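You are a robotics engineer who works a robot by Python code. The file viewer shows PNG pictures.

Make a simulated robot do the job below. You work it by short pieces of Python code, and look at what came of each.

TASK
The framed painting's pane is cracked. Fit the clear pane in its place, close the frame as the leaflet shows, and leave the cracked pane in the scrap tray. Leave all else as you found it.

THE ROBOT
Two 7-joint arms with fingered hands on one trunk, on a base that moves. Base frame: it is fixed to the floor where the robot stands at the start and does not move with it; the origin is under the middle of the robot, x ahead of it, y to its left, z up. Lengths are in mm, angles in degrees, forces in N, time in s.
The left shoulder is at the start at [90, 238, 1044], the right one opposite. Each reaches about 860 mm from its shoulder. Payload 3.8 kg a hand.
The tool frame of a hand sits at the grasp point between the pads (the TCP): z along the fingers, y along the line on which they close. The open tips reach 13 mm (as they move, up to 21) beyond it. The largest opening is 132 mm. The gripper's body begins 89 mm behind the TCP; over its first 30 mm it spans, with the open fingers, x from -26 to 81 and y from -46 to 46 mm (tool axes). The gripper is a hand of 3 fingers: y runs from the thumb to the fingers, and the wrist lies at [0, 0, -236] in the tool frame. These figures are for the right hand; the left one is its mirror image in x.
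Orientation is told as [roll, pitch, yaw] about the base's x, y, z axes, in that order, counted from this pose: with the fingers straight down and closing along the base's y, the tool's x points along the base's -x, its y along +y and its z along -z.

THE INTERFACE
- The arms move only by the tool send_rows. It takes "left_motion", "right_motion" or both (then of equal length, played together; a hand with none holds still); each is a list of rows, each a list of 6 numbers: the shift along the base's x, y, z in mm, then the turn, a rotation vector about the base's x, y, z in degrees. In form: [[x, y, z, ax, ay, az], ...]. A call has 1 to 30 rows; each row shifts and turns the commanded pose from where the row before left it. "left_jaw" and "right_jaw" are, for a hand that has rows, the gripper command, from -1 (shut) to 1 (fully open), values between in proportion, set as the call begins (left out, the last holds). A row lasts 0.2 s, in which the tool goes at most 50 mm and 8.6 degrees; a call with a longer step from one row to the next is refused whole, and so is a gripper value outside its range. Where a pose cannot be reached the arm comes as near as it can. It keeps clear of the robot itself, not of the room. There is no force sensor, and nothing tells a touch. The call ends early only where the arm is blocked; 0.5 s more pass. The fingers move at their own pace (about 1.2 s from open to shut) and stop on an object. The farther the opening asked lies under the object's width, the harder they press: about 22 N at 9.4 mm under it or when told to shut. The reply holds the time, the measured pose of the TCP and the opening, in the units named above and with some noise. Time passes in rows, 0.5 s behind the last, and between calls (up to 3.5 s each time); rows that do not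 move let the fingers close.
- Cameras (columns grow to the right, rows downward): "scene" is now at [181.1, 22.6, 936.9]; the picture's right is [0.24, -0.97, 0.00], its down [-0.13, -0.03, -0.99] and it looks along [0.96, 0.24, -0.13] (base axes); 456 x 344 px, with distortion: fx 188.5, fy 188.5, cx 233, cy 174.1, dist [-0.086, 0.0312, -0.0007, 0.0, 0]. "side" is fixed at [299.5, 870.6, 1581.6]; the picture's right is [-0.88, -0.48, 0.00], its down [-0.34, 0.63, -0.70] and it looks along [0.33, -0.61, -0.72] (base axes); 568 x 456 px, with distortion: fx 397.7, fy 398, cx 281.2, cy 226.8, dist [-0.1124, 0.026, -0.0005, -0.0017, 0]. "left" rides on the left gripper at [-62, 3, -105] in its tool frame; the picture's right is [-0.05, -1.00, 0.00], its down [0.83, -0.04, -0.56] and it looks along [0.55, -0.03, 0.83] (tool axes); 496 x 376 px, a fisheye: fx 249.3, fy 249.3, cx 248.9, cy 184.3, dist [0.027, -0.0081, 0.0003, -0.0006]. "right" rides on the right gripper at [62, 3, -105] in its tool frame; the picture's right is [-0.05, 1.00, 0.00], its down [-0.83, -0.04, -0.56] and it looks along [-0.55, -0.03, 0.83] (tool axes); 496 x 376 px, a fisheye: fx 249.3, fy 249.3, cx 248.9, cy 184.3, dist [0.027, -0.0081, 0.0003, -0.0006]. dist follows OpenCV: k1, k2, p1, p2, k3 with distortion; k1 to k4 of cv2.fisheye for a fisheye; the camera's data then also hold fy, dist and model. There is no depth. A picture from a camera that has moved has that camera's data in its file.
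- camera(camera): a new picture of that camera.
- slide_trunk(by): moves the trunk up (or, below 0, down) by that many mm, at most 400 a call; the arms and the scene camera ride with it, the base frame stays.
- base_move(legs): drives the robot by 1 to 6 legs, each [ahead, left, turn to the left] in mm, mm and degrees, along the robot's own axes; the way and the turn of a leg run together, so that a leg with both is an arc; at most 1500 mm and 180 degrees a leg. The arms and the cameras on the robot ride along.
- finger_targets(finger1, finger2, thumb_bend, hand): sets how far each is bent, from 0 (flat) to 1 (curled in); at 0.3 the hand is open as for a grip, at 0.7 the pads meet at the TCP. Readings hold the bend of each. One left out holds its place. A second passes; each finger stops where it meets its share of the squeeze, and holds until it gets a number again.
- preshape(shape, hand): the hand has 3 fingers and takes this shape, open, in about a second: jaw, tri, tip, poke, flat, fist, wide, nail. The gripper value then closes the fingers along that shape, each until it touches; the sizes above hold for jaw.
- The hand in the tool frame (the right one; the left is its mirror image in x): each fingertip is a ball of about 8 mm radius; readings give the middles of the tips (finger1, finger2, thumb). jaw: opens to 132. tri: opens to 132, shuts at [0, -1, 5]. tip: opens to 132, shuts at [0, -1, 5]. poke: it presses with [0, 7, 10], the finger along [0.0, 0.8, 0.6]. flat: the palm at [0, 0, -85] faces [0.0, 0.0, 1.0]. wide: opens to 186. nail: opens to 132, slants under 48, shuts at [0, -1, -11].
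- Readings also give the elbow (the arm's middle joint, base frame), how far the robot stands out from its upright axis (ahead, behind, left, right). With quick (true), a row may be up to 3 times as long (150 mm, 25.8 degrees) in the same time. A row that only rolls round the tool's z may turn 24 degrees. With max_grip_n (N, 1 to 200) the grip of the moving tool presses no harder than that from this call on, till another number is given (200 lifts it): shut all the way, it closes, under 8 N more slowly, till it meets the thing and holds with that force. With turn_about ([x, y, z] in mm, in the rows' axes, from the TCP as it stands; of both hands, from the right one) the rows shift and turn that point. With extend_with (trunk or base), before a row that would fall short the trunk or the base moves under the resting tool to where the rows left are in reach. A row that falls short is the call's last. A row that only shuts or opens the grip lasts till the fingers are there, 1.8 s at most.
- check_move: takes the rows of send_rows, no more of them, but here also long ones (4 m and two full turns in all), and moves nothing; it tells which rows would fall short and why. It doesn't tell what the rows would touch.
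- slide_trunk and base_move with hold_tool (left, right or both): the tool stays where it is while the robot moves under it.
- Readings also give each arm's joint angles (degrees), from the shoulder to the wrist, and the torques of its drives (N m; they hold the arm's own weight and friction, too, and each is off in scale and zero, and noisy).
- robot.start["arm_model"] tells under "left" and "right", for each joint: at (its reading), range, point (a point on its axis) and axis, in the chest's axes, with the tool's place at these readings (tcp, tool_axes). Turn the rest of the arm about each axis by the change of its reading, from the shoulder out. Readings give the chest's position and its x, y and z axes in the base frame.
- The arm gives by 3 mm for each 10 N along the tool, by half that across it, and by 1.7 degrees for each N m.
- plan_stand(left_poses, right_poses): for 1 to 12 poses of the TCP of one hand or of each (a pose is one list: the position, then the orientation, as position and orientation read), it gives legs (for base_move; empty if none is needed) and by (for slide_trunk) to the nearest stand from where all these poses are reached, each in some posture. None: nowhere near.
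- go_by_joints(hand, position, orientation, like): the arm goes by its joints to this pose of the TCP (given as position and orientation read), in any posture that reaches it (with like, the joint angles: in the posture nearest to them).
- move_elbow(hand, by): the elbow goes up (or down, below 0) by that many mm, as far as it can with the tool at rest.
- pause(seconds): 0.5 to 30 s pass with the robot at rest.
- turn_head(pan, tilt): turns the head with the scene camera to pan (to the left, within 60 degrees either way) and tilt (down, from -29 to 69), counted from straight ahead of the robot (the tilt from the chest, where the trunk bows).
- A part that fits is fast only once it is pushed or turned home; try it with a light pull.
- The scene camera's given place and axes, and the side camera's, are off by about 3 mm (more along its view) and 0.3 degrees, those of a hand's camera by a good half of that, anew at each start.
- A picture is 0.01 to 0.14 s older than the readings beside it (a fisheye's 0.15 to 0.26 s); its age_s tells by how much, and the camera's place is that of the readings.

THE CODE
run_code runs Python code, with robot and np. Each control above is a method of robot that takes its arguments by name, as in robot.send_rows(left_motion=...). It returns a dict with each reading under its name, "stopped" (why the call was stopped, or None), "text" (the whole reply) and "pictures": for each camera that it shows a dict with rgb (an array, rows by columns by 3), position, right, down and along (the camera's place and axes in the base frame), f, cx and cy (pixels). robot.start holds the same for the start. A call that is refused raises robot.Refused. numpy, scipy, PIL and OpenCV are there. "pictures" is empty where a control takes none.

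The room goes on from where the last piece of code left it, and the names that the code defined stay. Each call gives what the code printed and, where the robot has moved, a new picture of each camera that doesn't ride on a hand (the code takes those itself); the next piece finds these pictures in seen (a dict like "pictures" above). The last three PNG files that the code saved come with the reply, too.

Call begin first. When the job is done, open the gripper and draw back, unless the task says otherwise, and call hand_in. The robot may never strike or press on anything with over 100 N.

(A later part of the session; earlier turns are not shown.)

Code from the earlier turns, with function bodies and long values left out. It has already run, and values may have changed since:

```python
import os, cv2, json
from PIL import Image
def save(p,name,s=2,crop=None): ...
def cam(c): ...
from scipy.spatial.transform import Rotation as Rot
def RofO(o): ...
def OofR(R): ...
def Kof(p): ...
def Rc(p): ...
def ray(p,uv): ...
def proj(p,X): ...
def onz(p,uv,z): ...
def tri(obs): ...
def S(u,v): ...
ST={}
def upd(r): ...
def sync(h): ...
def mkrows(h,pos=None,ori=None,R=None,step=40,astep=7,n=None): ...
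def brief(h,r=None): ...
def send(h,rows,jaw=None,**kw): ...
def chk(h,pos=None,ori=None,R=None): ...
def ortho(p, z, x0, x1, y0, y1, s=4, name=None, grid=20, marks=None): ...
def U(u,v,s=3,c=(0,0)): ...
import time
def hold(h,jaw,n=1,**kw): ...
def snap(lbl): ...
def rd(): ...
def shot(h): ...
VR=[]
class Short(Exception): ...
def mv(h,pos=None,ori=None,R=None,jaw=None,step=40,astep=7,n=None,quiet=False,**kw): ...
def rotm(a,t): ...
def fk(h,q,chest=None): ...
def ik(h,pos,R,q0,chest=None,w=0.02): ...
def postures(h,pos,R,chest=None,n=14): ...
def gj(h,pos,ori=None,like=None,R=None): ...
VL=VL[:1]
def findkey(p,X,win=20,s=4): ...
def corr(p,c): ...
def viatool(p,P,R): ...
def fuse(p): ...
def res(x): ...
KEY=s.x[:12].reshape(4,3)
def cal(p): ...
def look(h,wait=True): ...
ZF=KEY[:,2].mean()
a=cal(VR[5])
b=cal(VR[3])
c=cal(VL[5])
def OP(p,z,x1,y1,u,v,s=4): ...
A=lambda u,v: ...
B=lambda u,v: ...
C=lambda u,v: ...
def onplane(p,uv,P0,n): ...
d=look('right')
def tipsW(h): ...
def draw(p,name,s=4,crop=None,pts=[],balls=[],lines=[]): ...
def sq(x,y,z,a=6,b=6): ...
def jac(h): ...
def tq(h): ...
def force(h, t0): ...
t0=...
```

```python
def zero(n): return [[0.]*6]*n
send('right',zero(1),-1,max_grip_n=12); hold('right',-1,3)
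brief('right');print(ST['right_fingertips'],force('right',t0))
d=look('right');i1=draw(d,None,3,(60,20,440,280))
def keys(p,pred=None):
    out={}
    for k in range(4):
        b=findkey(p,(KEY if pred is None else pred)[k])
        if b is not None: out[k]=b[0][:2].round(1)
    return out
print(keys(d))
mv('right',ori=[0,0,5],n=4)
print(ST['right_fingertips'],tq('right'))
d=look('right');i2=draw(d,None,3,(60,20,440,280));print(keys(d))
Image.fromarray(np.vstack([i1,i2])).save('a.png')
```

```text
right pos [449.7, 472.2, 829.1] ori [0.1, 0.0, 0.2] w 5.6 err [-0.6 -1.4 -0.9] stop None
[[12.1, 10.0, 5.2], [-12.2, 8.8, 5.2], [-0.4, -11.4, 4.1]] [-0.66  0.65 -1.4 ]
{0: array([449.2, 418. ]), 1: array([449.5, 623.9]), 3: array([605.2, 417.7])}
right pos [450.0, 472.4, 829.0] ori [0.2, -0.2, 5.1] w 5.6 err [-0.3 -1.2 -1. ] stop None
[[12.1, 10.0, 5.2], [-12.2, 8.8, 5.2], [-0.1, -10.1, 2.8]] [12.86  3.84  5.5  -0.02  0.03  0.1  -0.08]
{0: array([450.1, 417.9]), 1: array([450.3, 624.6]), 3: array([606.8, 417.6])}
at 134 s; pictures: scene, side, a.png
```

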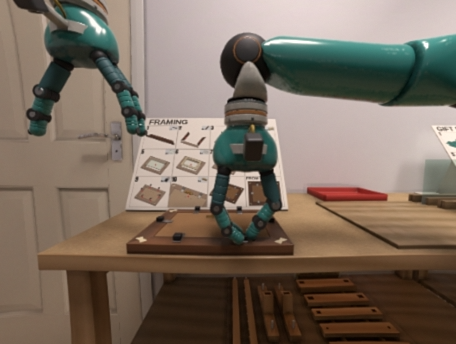

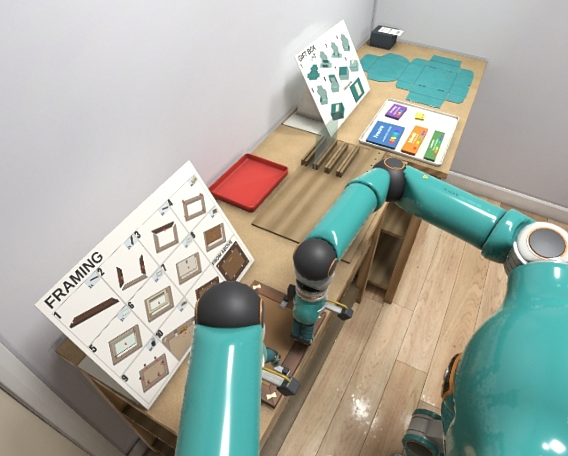

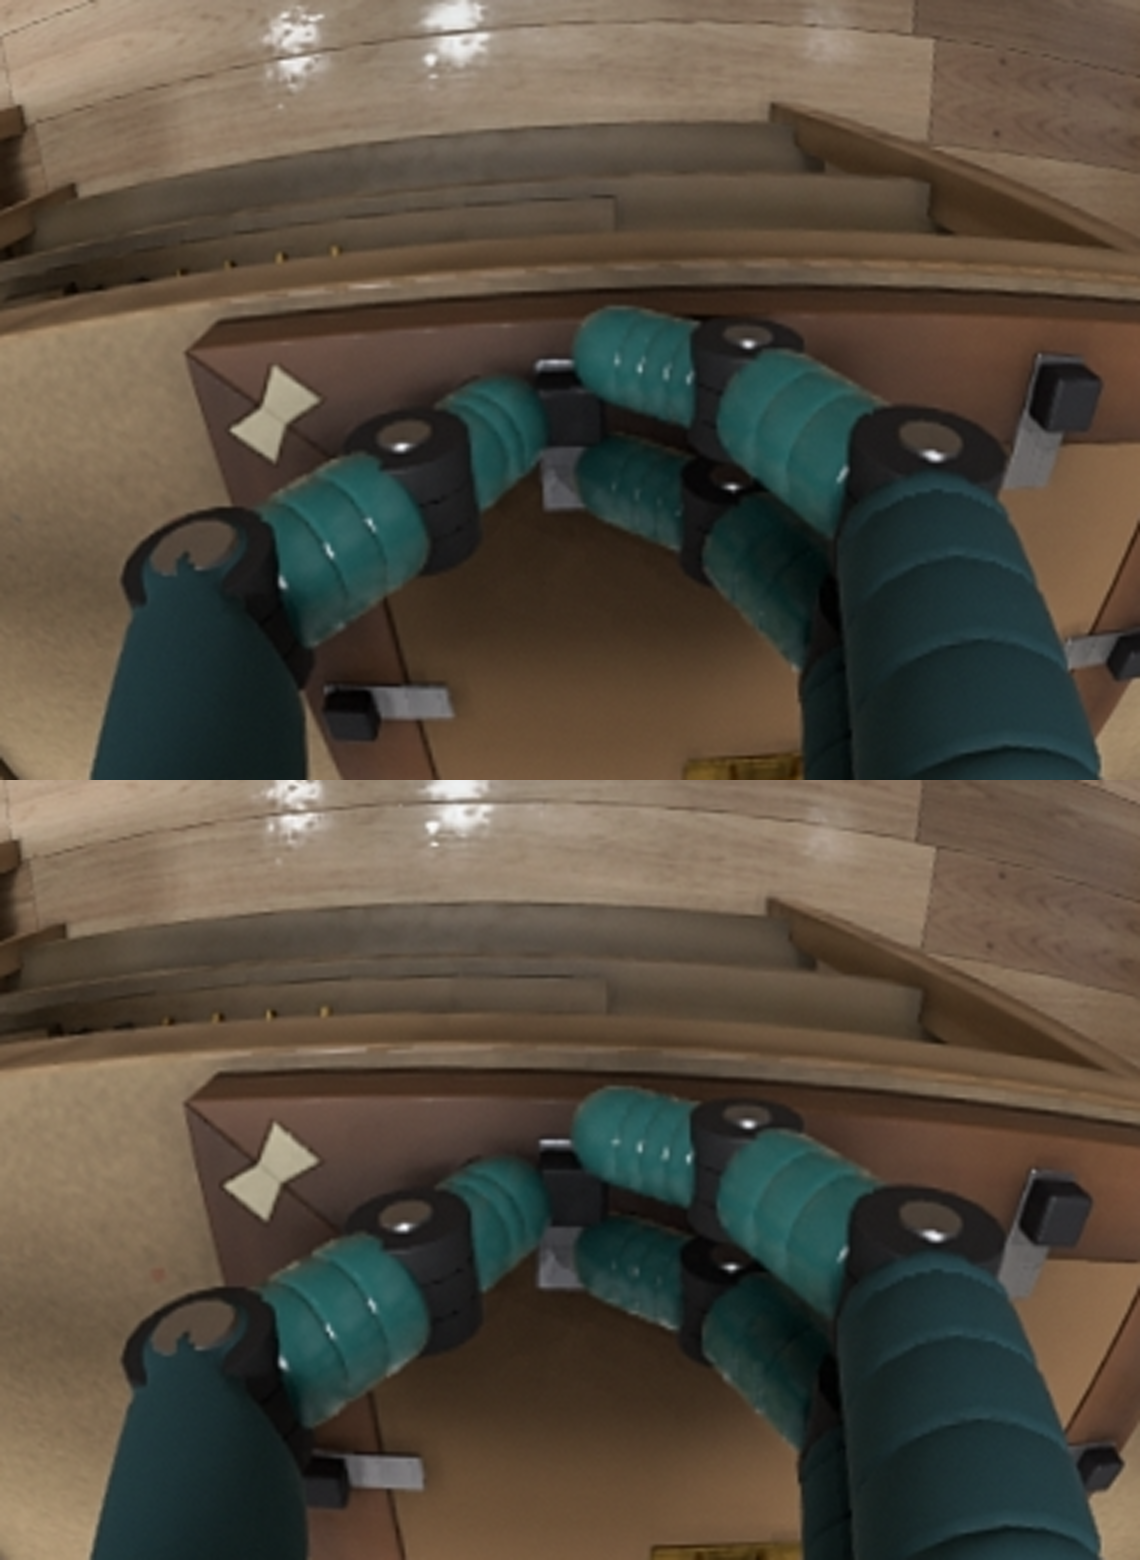

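```python
mv('right',ori=[0,0,12],n=4)
d=look('right');print(keys(d),tq('right'));i1=ortho(d,817.5,425,500,430,520,7,grid=10)
mv('right',ori=[0,0,20],n=4)
d=look('right');print(keys(d),tq('right'),ST['right_fingertips']);i2=ortho(d,817.5,425,500,430,520,7,grid=10)
Image.fromarray(np.hstack([i1,i2])).save('a.png')
```

```text
right pos [451.3, 473.3, 830.0] ori [0.1, -0.2, 12.0] w 5.3 err [ 1.  -0.3  0. ] stop None
{0: array([450.9, 418.8]), 1: array([451.1, 626.6])} [14.37  3.37  6.14 -0.08  0.15  0.16 -0.05]
right pos [450.4, 471.5, 829.1] ori [0.0, -0.2, 20.0] w 5.4 err [ 0.1 -2.1 -0.9] stop None
{0: array([449.9, 418.9]), 1: array([450.1, 625.8])} [14.35  3.47  6.04 -0.06  0.17  0.01 -0.1 ] [[11.7, 9.6, 3.5], [-12.2, 8.8, 5.2], [-0.3, -9.4, 3.0]]
at 137 s; pictures: scene, side, a.png
```

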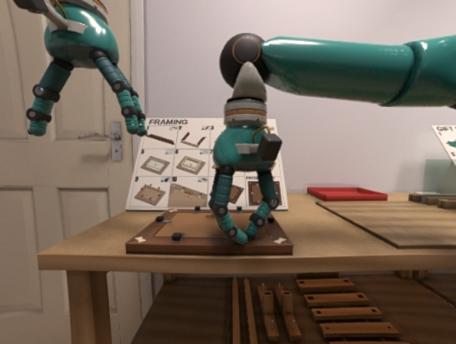

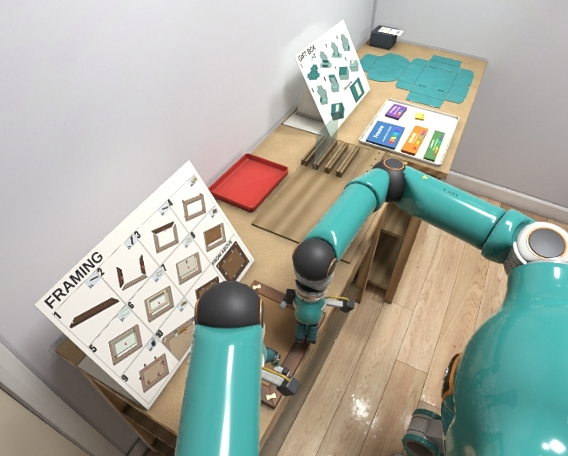

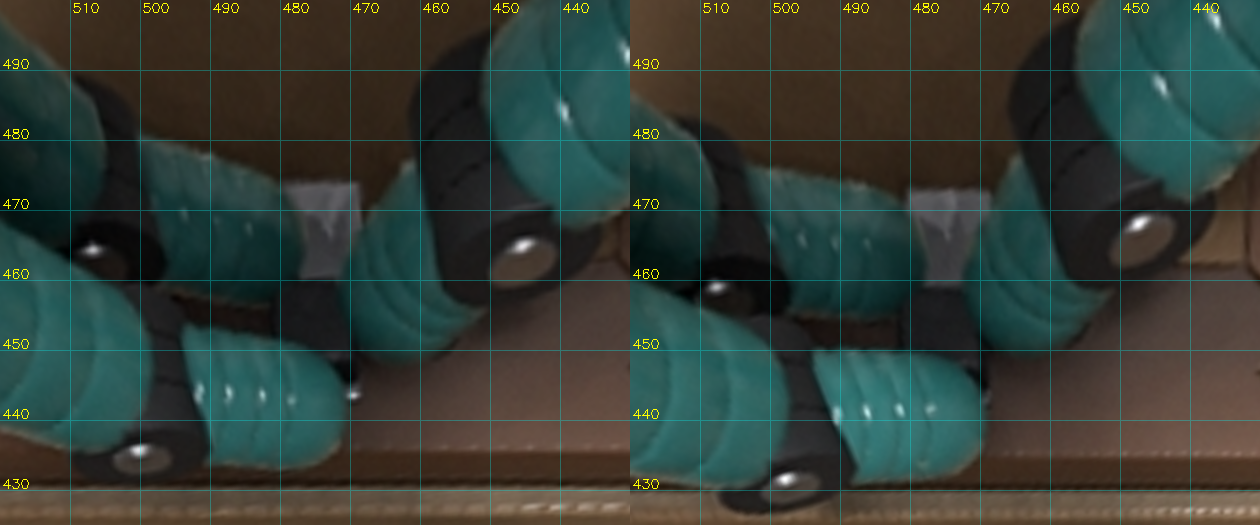

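```python
mv('right',ori=[0,0,0],n=4)
hold('right',-0.55,3)
mv('right',[450,473.5,850])
def Rx(a): return Rot.from_euler('x',a,degrees=True).as_matrix()
def Ry(a): return Rot.from_euler('y',a,degrees=True).as_matrix()
def Rz(a): return Rot.from_euler('z',a,degrees=True).as_matrix()
RL=Rx(-40)@RofO([0,0,90]);print(RL,OofR(RL))
q,e,m=ik('left',np.array([455,530,835.]),RL,np.array(ST['left_joint angles']));print(q,e,m,fk('left',q)[2][3])
mv('left',[455,600,900],R=RL,jaw=-1,max_grip_n=200)
mv('left',[455,535,850],R=RL)
print(ST['left_fingertips'],ST['left_joint angles'])
d=look('left');save(d,'a',3)
```

```text
right pos [449.8, 472.6, 829.6] ori [0.2, 0.1, 0.1] w 5.3 err [-0.5 -1.  -0.4] stop None
right pos [450.1, 472.6, 850.4] ori [0.1, 0.1, 0.0] w 28.9 err [ 0.1 -0.9  0.4] stop None
[[-0.   -1.    0.  ]
 [-0.77  0.   -0.64]
 [ 0.64 -0.   -0.77]] [-0. 40. 90.]
[  82.24   64.79  -47.59  118.79   95.68  -61.5  -113.29] 0.0014308792044913509 25.21175393201227 [324.11 947.6  974.93]
left pos [456.1, 602.5, 900.8] ori [0.1, 39.9, 90.0] w 60.3 err [1.1 2.5 0.8] stop None
left pos [454.6, 535.7, 851.6] ori [0.2, 39.8, 90.1] w 22.3 err [-0.4  0.7  1.6] stop None
[[-12.4, 16.6, 5.7], [11.7, 18.1, 5.6], [0.3, -23.8, 4.6]] [117.8, 75.5, -90.5, 120.0, 115.5, -39.0, -122.4]
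at 146 s; pictures: scene, side, a.png
```

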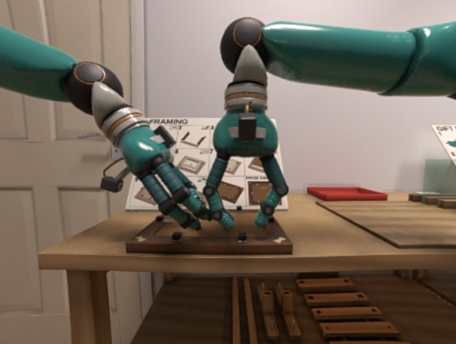

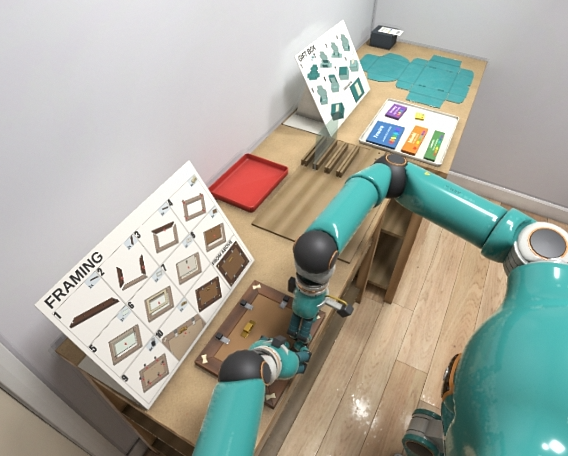

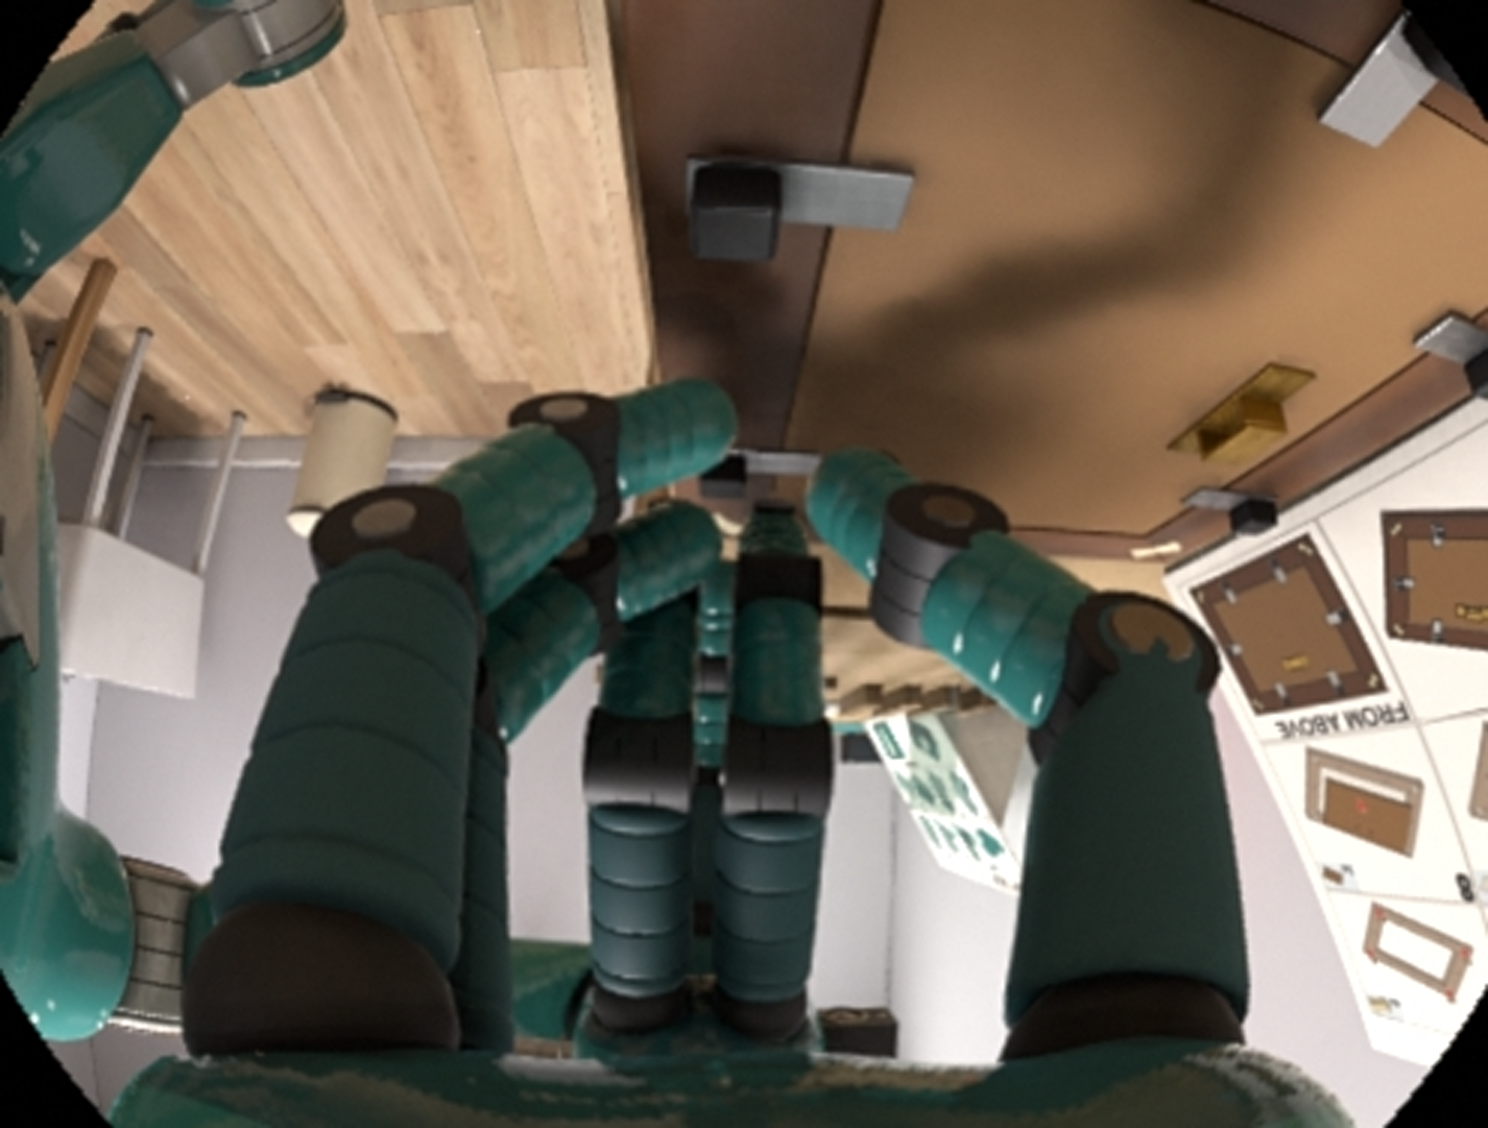

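```python
hold('left',-1,3)
mv('left',[453,534,842],R=RL);tl=tq('left')
for z in [838,836,835,834,833]:
    mv('left',[453,534,z],quiet=True);print(z,ST['left_position'],force('left',tl),ST['left_fingertips'])
mv('right',[450.2,473.8,836],quiet=True);t0=tq('right')
mv('right',[450.2,473.8,829.5]);print(force('right',t0))
send('right',zero(1),-1,max_grip_n=25); hold('right',-1,3)
brief('right');print(ST['right_fingertips'],force('right',t0))
d=look('left');save(d,'a',6,(190,110,310,220))
```

```text
left pos [453.3, 534.2, 843.8] ori [0.3, 39.8, 90.2] w 0.0 err [0.3 0.2 1.8] stop None
838 [453.7, 535.7, 839.6] [-0.47  0.85  0.81] [[-11.4, -0.6, 3.5], [11.4, 1.2, 3.8], [0.7, -2.7, 1.6]]
836 [454.5, 535.3, 837.4] [-0.6   0.53  0.79] [[-11.4, -0.6, 3.5], [11.4, 1.2, 3.8], [0.7, -2.7, 1.6]]
835 [452.3, 536.3, 837.8] [-1.94  2.77  2.27] [[-11.4, -0.6, 3.5], [11.4, 1.2, 3.8], [0.7, -2.7, 1.6]]
834 [452.9, 535.1, 836.8] [-0.85  0.82 -0.01] [[-11.4, -0.6, 3.5], [11.4, 1.2, 3.8], [0.7, -2.7, 1.6]]
833 [452.7, 535.0, 836.5] [-0.09 -0.01 -3.81] [[-12.4, 0.1, 2.8], [11.4, 1.2, 3.8], [0.7, -2.7, 1.6]]
right pos [449.8, 473.6, 831.1] ori [0.3, 0.0, 0.0] w 28.9 err [-0.4 -0.2  1.6] stop None
[-0.88  3.35 -5.22]
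right pos [451.8, 474.1, 829.1] ori [0.4, -0.3, 0.1] w 3.2 err [ 1.6  0.3 -0.4] stop None
[[11.4, 8.9, 5.2], [-11.6, 8.8, 4.9], [-0.3, -9.9, 3.9]] [-0.61 -0.77 -4.28]
at 154 s; pictures: scene, side, a.png
```

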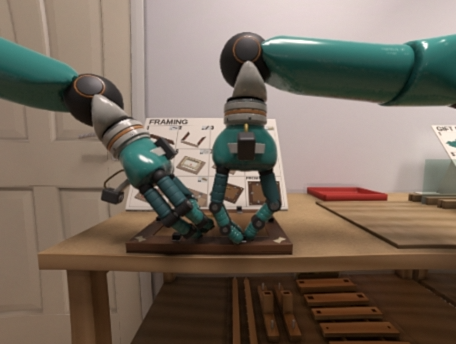

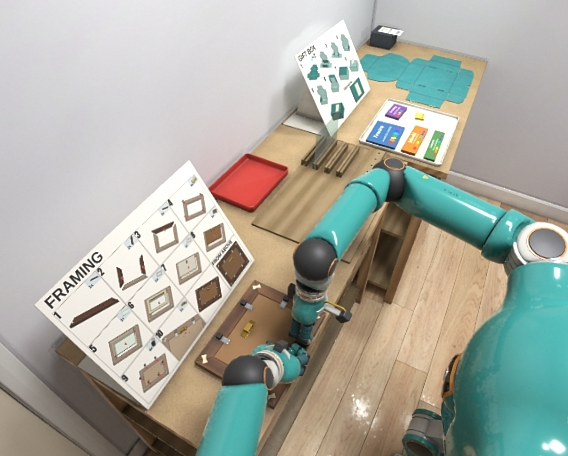

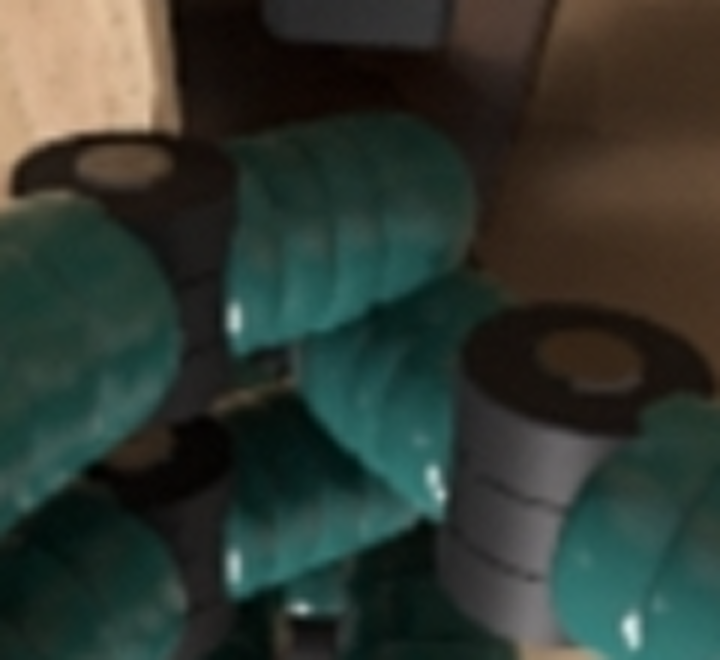

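```python
mv('left',[453,534,831.5],quiet=True);print(force('left',tl))
ims=[]
for z in [831,832,833,834,835,836]:
    mv('right',[450.2,473.8,z],quiet=True)
    print(z,ST['right_position'],ST['right_width'],force('right',t0),force('left',tl),np.array(ST['right_fingertips'])[:,2])
    d=look('right',False);ims.append(draw(d,None,4,(200,110,300,210)))
Image.fromarray(np.vstack([np.hstack(ims[:3]),np.hstack(ims[3:])])).save('a.png')
```

```text
[ 1.37 -0.68 -6.08]
831 [451.8, 474.0, 829.2] 3.2 [-1.56 -2.24 -1.53] [ 0.82  1.   -4.55] [5.2 4.9 3.9]
832 [451.8, 473.9, 829.3] 3.2 [-1.55  0.12  0.48] [ 0.92  1.77 -4.5 ] [5.2 4.9 3.9]
833 [451.8, 473.9, 829.4] 3.1 [-1.79  0.3   2.99] [ 0.84  2.38 -3.93] [5.2 4.9 3.9]
834 [451.7, 473.8, 829.6] 3.0 [-1.77  0.46  5.89] [ 1.01  2.15 -4.25] [5.2 4.9 3.9]
835 [449.1, 473.3, 831.7] 3.0 [-1.7  -0.51  7.24] [ 1.43  1.35 -6.12] [6.3 4.9 3.9]
836 [449.4, 472.9, 835.2] 0.3 [ 1.82  2.43 -3.63] [ 0.04 -0.5  -4.86] [1.5 2.1 0.6]
at 157 s; pictures: scene, side, a.png
```

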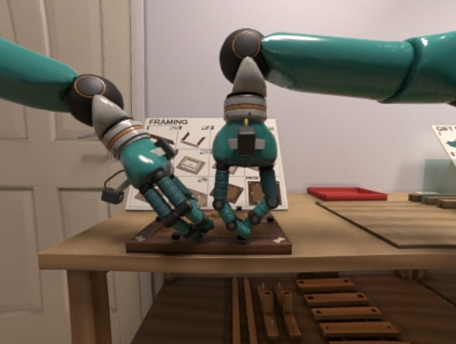

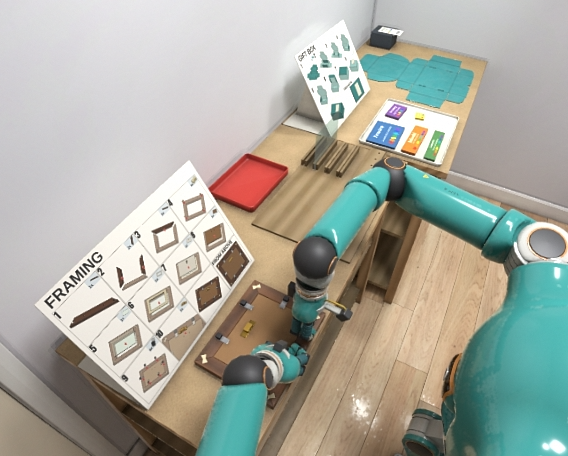

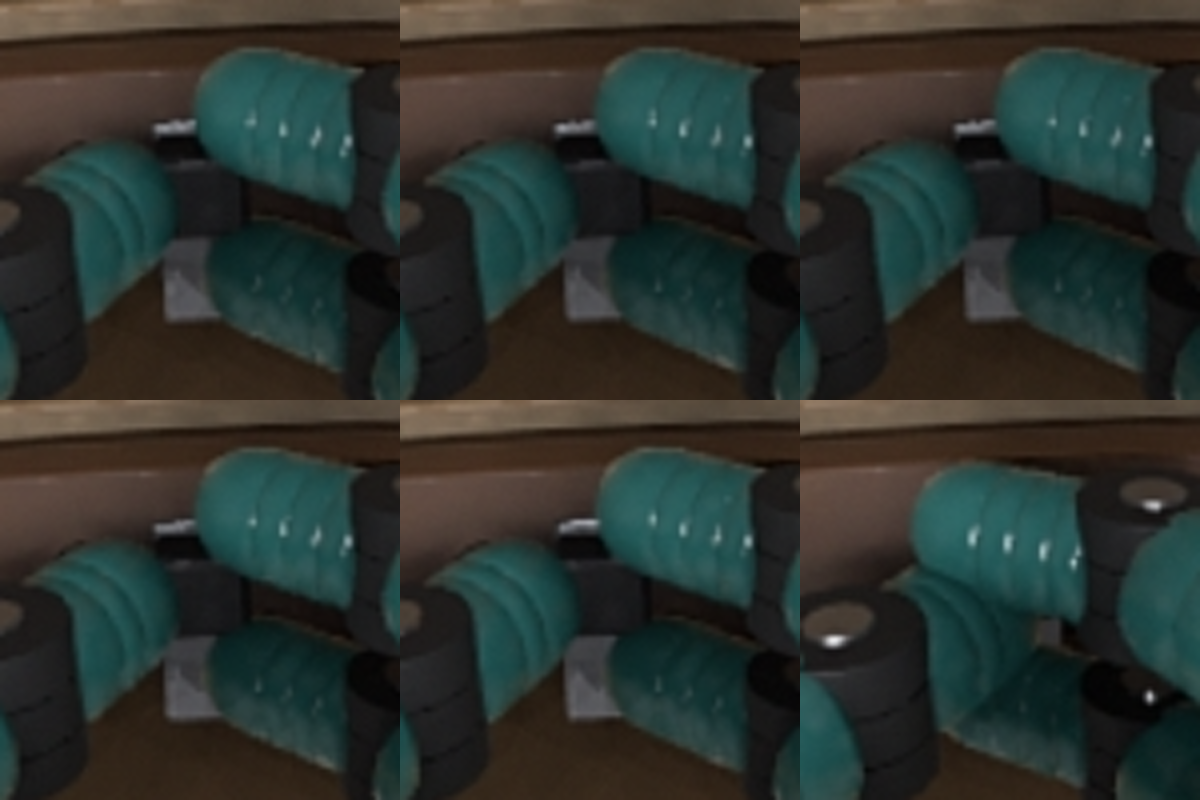

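```python
mv('right',[450.2,473.8,845],jaw=-0.5);hold('right',-0.5,3)
d=look('right');print(keys(d))
draw(d,'a',6,(170,80,340,230),lines=[sq(450.2,474,825),sq(458.7,474,817.5,14.5,6)]);
```

```text
right pos [449.9, 474.2, 843.7] ori [0.2, 0.0, 0.1] w 32.4 err [-0.3  0.4 -1.3] stop None
{0: array([450.2, 419.3]), 3: array([606.8, 417.1])}
at 160 s; pictures: scene, side, a.png
```

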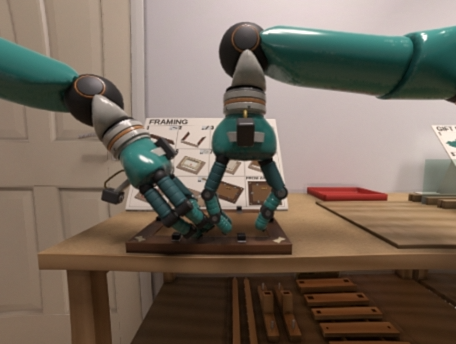

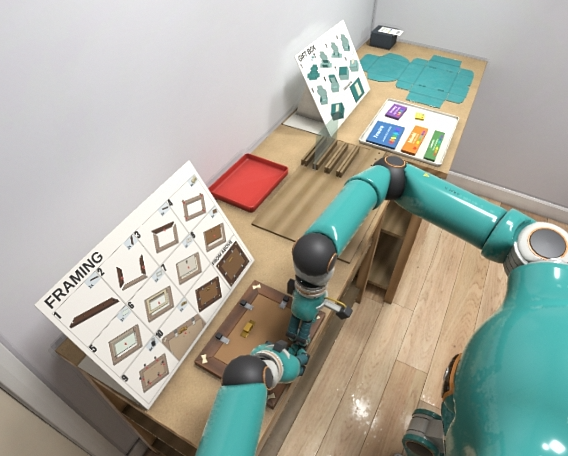

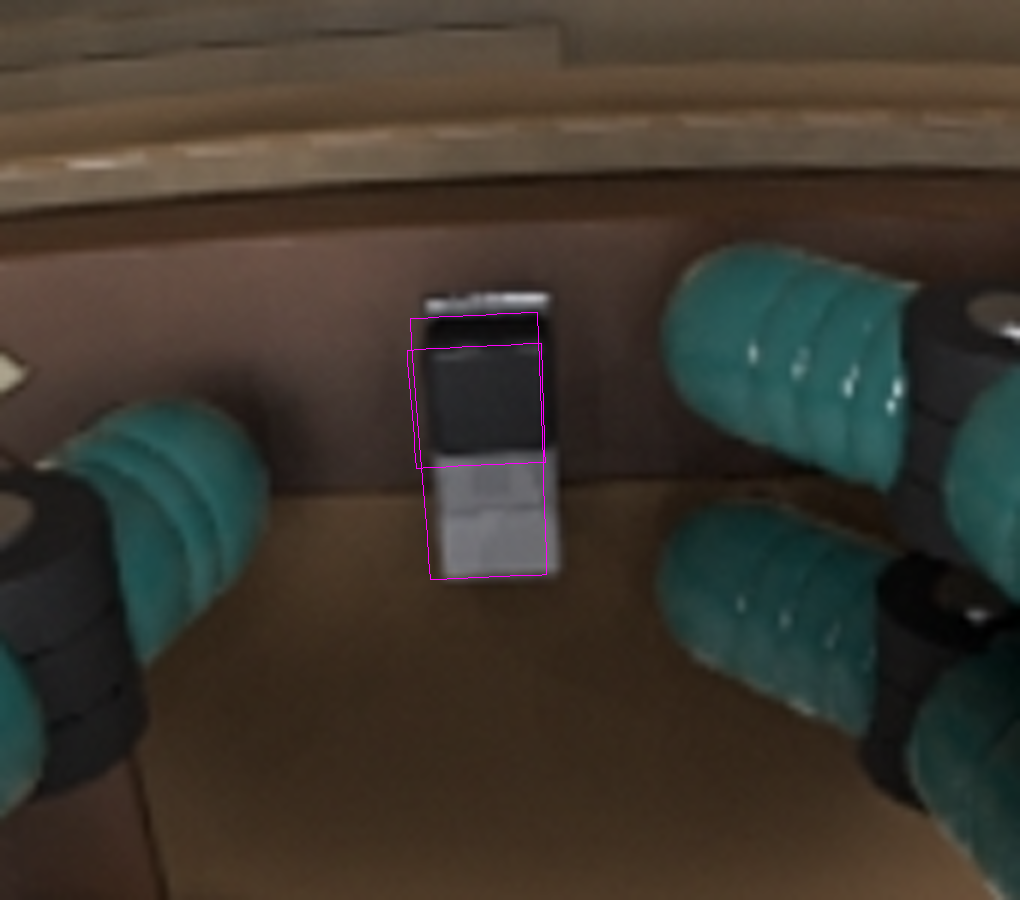

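```python
mv('right',[450.2,465,900],jaw=0.2)
mv('right',[450.2,440,930])
upd(robot.preshape(shape='nail',hand='right'))
hold('right',-0.62,7)
print(ST['right_width'],ST['right_fingertips'])
mv('right',[450.2,474.5,860])
mv('right',[450.2,475,822]);t0=tq('right')
d=look('right');draw(d,'a',6,(170,80,340,230),balls=tipsW('right'),lines=[sq(450.2,475,825)]);
print(tipsW('right'))
```

```text
right pos [450.9, 464.2, 900.1] ori [0.2, 0.0, 0.1] w 78.0 err [ 0.7 -0.8  0.1] stop None
right pos [449.7, 439.9, 929.8] ori [0.2, 0.0, 0.2] w 78.5 err [-0.5 -0.1 -0.2] stop None
25.4 [[11.6, 20.8, -10.8], [-12.5, 21.9, -11.1], [0.0, -22.3, -12.6]]
right pos [451.3, 471.6, 859.0] ori [0.0, 0.0, 0.1] w 25.4 err [ 1.1 -2.9 -1. ] stop None
right pos [450.1, 471.8, 823.3] ori [1.1, 0.0, -0.1] w 24.8 err [-0.1 -3.2  1.3] stop None
[[437.88 491.14 834.92]
 [462.68 491.84 834.98]
 [450.28 449.32 835.29]]
at 168 s; pictures: scene, side, a.png
```

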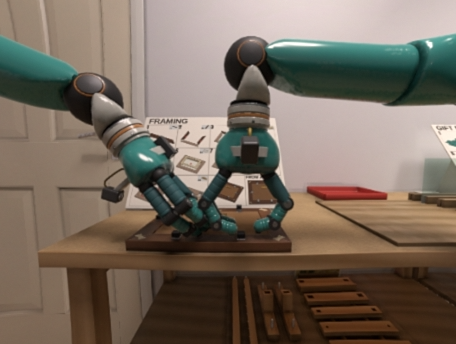

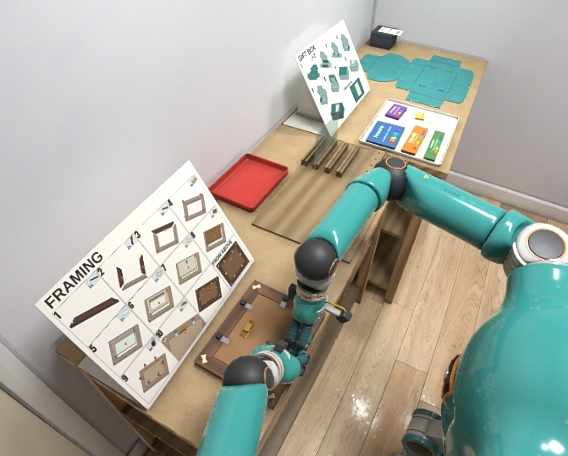

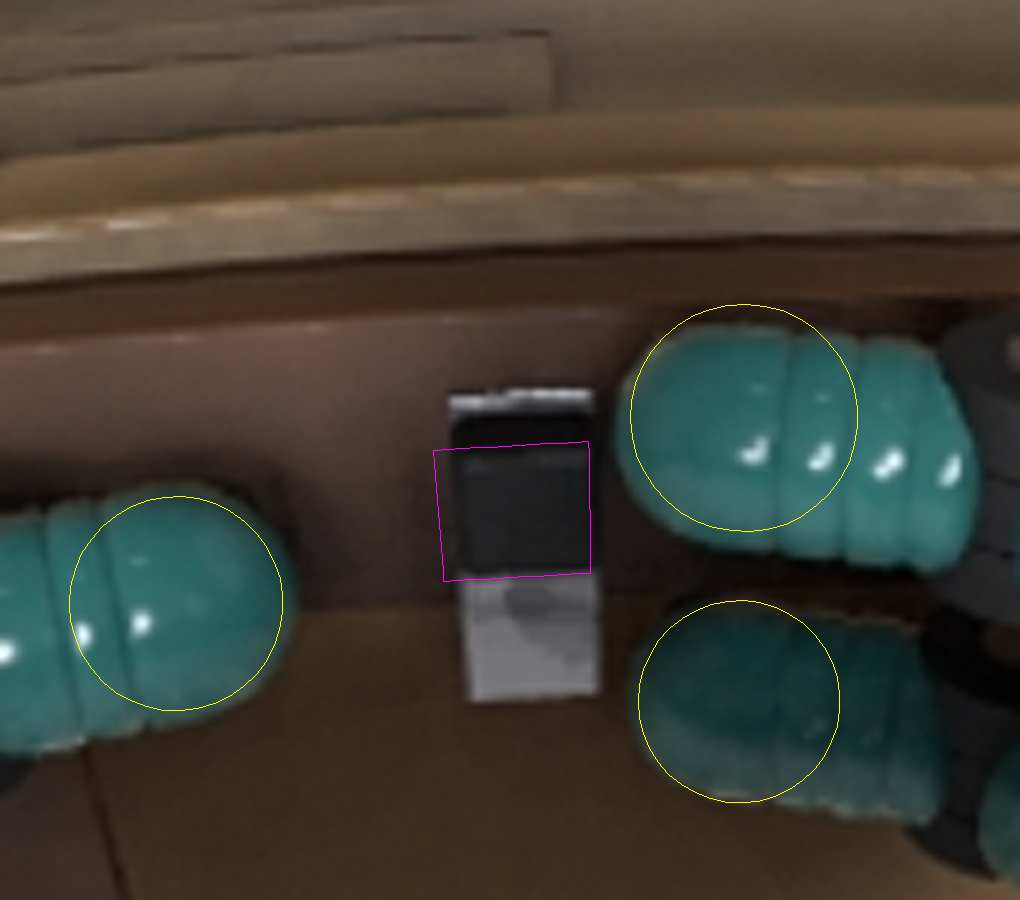

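```python
mv('right',[450,463,832])
mv('right',[450,440,900])
mv('left',[453,540,880])
def Rtilt(az,tilt,spin):
    # hand body leans toward azimuth az by tilt; spin = yaw of the upright hand
    ax=np.array([-np.sin(np.radians(az)),np.cos(np.radians(az)),0])
    return Rot.from_rotvec(ax*tilt,degrees=True).as_matrix()@RofO([0,0,spin])
for az,t in((50,35),(60,35),(45,30)):
    R=Rtilt(az,t,az);print(-R[:,2]);q,e,m=ik('left',np.array([500,500,835.]),R,np.array(ST['left_joint angles']));print(q,e,m,fk('left',q)[2][3])
```

```text
right pos [448.8, 461.5, 829.0] ori [0.3, 0.0, 0.0] w 25.1 err [-1.2 -1.5 -3. ] stop None
right pos [449.0, 438.6, 899.7] ori [0.2, 0.0, -0.1] w 25.8 err [-1.  -1.4 -0.3] stop None
left pos [453.1, 541.2, 882.0] ori [0.1, 40.0, 90.2] w 0.0 err [0.1 1.2 2. ] stop None
[0.37 0.44 0.82]
[  98.39   44.12  -53.64   81.69  109.55  -89.77 -161.38] 0.007599324244767662 10.624214079937161 [397.22 830.05 981.9 ]
[0.29 0.5  0.82]
[  95.98   47.58  -52.48   88.33  107.46  -83.74 -150.55] 0.005585334361663515 21.452681723193194 [388.49 851.32 978.14]
[0.35 0.35 0.87]
[ 102.8    43.56  -58.56   81.3   108.94  -90.73 -164.28] 0.008155372298401692 7.718240615807929 [ 403.89  819.45 1001.04]
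at 170 s; pictures: scene, side
```

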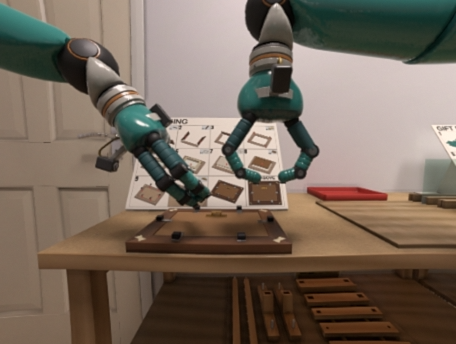

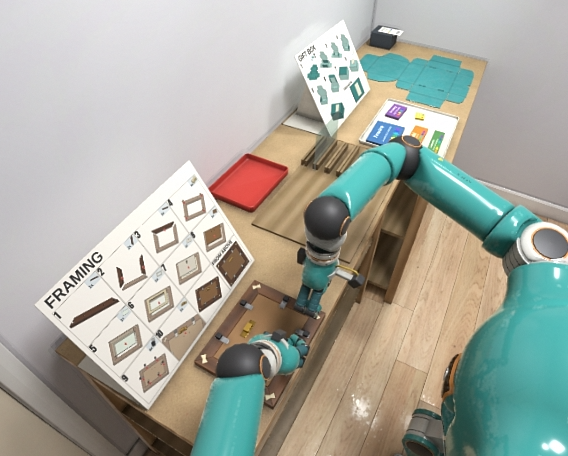

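```python
def handpts(h,shape,w):
    # returns spheres (x,y,z,r) in tool frame
    if shape=='nail':
        f=[(32,-101),(48+w*.55,-50),(28+w*.62,-17),(8+w/2,-11)];t=[(-30,-92),(-50-w*.45,-48),(-30-w*.58,-17),(-9-w/2,-12)]
    else:
        a=(w+12)/144
        f=[(32,-101),(37+27*a,-44-12*a),(19.5+52*a,-10-8*a),(2+72*a,5)];t=[(-30,-92),(-43-19*a,-42-10*a),(-17.5-53*a,-15-4*a),(-3-72*a,4)]
    out=[]
    for x,c,rr in((12,f,(10.5,10.5,9.5,8)),(-12,f,(10.5,10.5,9.5,8)),(0,t,(12,12,10.5,9))):
        for i in range(3):
            for s in np.linspace(0,1,5):
                out.append([x,c[i][0]*(1-s)+c[i+1][0]*s,c[i][1]*(1-s)+c[i+1][1]*s,rr[i]*(1-s)+rr[i+1]*s])
    sg=1 if h=='right' else -1
    for y in(-18,0,18):
        for z in(-115,-135): out.append([0,y,z,30])
    for z in(-160,-190,-220): out.append([0,0,z,36])
    out.append([0,0,-236,42])
    out+= [[sg*66,3,-112,19],[sg*50,0,-135,14],[sg*70,0,-140,14]]
    return np.array(out,float)
def world(H,P,R): return np.c_[H[:,:3]@R.T+np.array(P,float),H[:,3]]
def gap(A,B):
    d=np.linalg.norm(A[:,None,:3]-B[None,:,:3],axis=2)-A[:,None,3]-B[None,:,3];return d.min().round(1)
HR=world(handpts('right','nail',26),[450,475,813],RofO([0,0,0]))
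print(gap(HR,world(handpts('left','jaw',-12),[453,534,836],RL)))
for az,t,P in((60,35,[495,500,836]),(60,35,[500,490,836]),(55,35,[495,490,836]),(70,35,[505,495,836])):
    print(az,t,P,gap(HR,world(handpts('left','jaw',-12),P,Rtilt(az,t,az))))
```

```text
-17.0
60 35 [495, 500, 836] -11.5
60 35 [500, 490, 836] -4.9
55 35 [495, 490, 836] -7.7
70 35 [505, 495, 836] -5.2
at 170 s; pictures: none, as the robot has not moved
```

```python
FX,FY=529.2,522.3
def lever(press,clip):
    x0,x1,y0,y1=FX-93,FX+93,FY-118,FY+118
    return max((clip[0]-x0)/(press[0]-x0),(x1-clip[0])/(x1-press[0]),(clip[1]-y0)/(press[1]-y0),(y1-clip[1])/(y1-press[1]))
CLIPS={'NR':(-79,-48),'NL':(-79,48),'FR':(79,-48),'FL':(79,48),'R':(0,-104),'L':(0,104)}
def obstacles():
    o=[[FX+a,FY+b,819,9.5] for a,b in CLIPS.values()]+[[FX+37,FY+b,818,10] for b in(-15,0,15)]
    return np.array(o,float)
def leafgap(W):
    n=np.array([-0.875,0,0.484]);return ((W[:,:3]-[645,0,800])@n-W[:,3]).min()
def search_hold(h,Hother,clip,azs,tilts=(0,15,25,35,42),spins=(0,),top=4,mingap=5):
    Hh=handpts(h,'jaw',-12);c=[];ob=obstacles()
    for az in azs:
      for t in tilts:
        for sp in spins:
          R=Rtilt(az,t,az+sp);W0=world(Hh,[0,0,0],R);i=np.argmin(W0[:,2]-W0[:,3]);low=W0[i]
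          if np.linalg.norm(low[:3])>20: continue
          for x in np.arange(FX-80,FX+81,8):
            for y in np.arange(FY-104,FY+105,8):
              L=lever((x,y),clip)
              if L>2.2: continue
              P=np.array([x-low[0],y-low[1],816-low[2]+low[3]]);c.append((L+t*0.002,az,t,sp,P,R))
    c.sort(key=lambda a:a[0]);out=[]
    for L,az,t,sp,P,R in c:
        W=world(Hh,P,R)
        if gap(W,ob)<4 or leafgap(W)<15: continue
        g=gap(W,Hother)
        if g<mingap: continue
        q,e,m=ik(h,P,R,np.array(ST[h+'_joint angles']))
        if e>1 or m<10: continue
        out.append((P,R));print('lever %.2f'%L,az,t,sp,P,'gap',g,q,'m %.0f'%m)
        if len(out)>=top:break
    return out
t=time.time()
o=search_hold('left',HR,(450,475),(45,60,75,90),spins=(0,30,60,90));print(time.time()-t)
```

```text
lever 1.31 45 42 60 [489.38 458.37 830.57] gap 9.8 [ 103.49   39.84  -63.33   73.89  120.58  -85.43 -110.14] m 30
lever 1.31 45 42 60 [489.38 466.37 830.57] gap 6.9 [ 101.58   40.19  -60.27   74.65  118.58  -87.23 -109.56] m 28
lever 1.36 45 35 60 [496.81 457.8  830.54] gap 8.8 [ 106.52   39.46  -65.26   75.34  115.96  -85.29 -106.99] m 30
lever 1.36 45 35 60 [496.81 465.8  830.54] gap 9.4 [ 106.94   41.    -66.62   76.25  117.27  -84.62 -107.71] m 30
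1.4678740501403809
at 170 s; pictures: none, as the robot has not moved
```

```python
mv('right',[440,380,930])
RL=Rtilt(45,35,105)
mv('left',[500,520,880],R=RL)
mv('left',[498,470,845],R=RL)
mv('left',[498,470,836]);tl=tq('left')
for z in [832,830,828,826]:
    mv('left',[498,470,z],quiet=True);print(z,ST['left_position'],force('left',tl),ST['left_fingertips'])
mv('right',[430,470,870])
mv('right',[450,475.5,835])
mv('right',[450,475.5,822]);t0=tq('right')
d=look('right');draw(d,'a',6,(170,80,340,230),balls=tipsW('right'),lines=[sq(450.2,475.5,825)]);print(keys(d))
```

```text
right pos [440.4, 377.0, 930.9] ori [0.2, 0.0, 0.1] w 25.8 err [ 0.4 -3.   0.9] stop None
left pos [500.3, 521.8, 880.6] ori [31.5, 16.8, 109.8] w 0.0 err [0.3 1.8 0.6] stop None
left pos [498.0, 472.1, 847.8] ori [31.5, 17.0, 109.6] w 0.0 err [0.  2.1 2.8] stop None
left pos [498.9, 471.8, 837.3] ori [31.4, 17.0, 109.7] w 0.0 err [0.9 1.8 1.3] stop None
832 [498.7, 470.9, 834.1] [-0.15  0.42 -0.15] [[-12.4, 0.3, 2.9], [11.0, 0.7, 4.0], [0.7, -2.7, 1.6]]
830 [498.3, 471.2, 832.7] [-0.16  0.21 -0.44] [[-12.4, 0.3, 2.9], [11.0, 0.7, 4.0], [0.7, -2.7, 1.6]]
828 [498.4, 471.7, 831.4] [-0.22  0.86 -3.13] [[-12.4, 0.3, 2.9], [11.0, 0.7, 4.0], [0.7, -2.7, 1.6]]
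826 [498.0, 471.9, 831.3] [-1.46  2.56 -4.66] [[-12.4, 0.3, 2.9], [11.0, 0.7, 4.0], [0.7, -2.7, 1.6]]
right pos [428.8, 469.2, 869.7] ori [0.0, 0.0, 0.0] w 25.8 err [-1.2 -0.8 -0.3] stop None
right pos [450.6, 476.2, 835.0] ori [0.1, 0.1, 0.0] w 25.8 err [0.6 0.7 0. ] stop None
right pos [450.6, 474.4, 822.2] ori [0.1, 0.0, 0.0] w 25.8 err [ 0.6 -1.1  0.2] stop None
{1: array([452.8, 627.8]), 3: array([609.7, 416.2])}
at 179 s; pictures: scene, side, a.png
```

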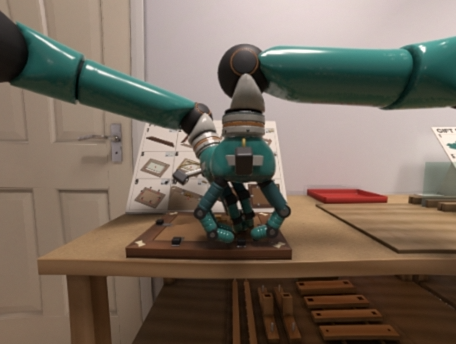

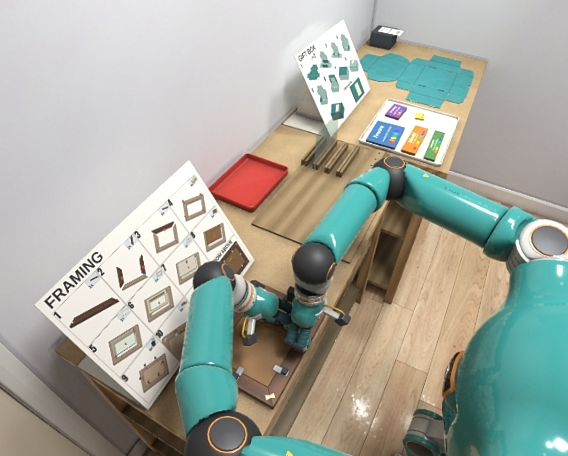

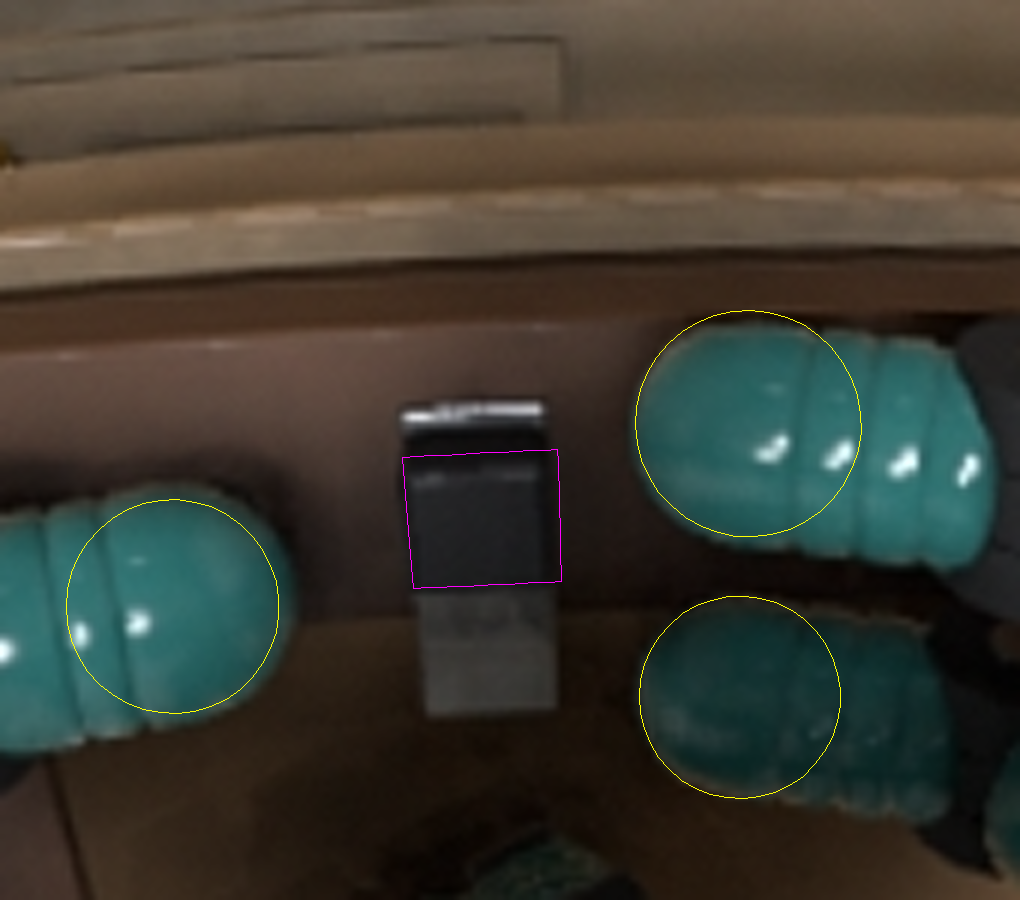

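```python
for z in [817,815,814,813,812]:
    mv('right',[450.3,475.8,z],quiet=True)
    print(z,ST['right_position'],force('right',t0),np.array(ST['right_fingertips'])[:,2])
send('right',zero(1),-1,max_grip_n=200); hold('right',-1,3)
brief('right');print(ST['right_fingertips'],force('right',t0))
d=look('right');draw(d,'a',6,(170,80,340,230));
sc=cam('scene');save(sc,'b',8,(190,190,300,270))
```

```text
817 [450.7, 475.4, 817.3] [ 0.07 -0.33 -0.08] [-11.  -11.1 -12.6]
815 [451.7, 475.8, 814.6] [-0.02 -0.22 -0.06] [-11.  -11.1 -12.6]
814 [451.2, 475.6, 813.6] [-0.11 -0.03  0.05] [-11.  -11.1 -12.6]
813 [449.7, 474.1, 812.9] [-0.47 -0.1  -0.6 ] [-11.  -11.1 -12.6]
812 [452.0, 475.6, 812.0] [ 1.24  0.86 -4.39] [-11.  -11.1 -12.2]
right pos [452.6, 476.2, 812.3] ori [0.4, -0.1, 0.1] w 7.6 err [2.3 0.4 0.3] stop None
[[11.6, 11.0, -11.1], [-11.3, 11.2, -11.6], [0.3, -12.6, -12.5]] [-0.16 -4.6  -1.42]
at 184 s; pictures: scene, side, a.png, b.png
```

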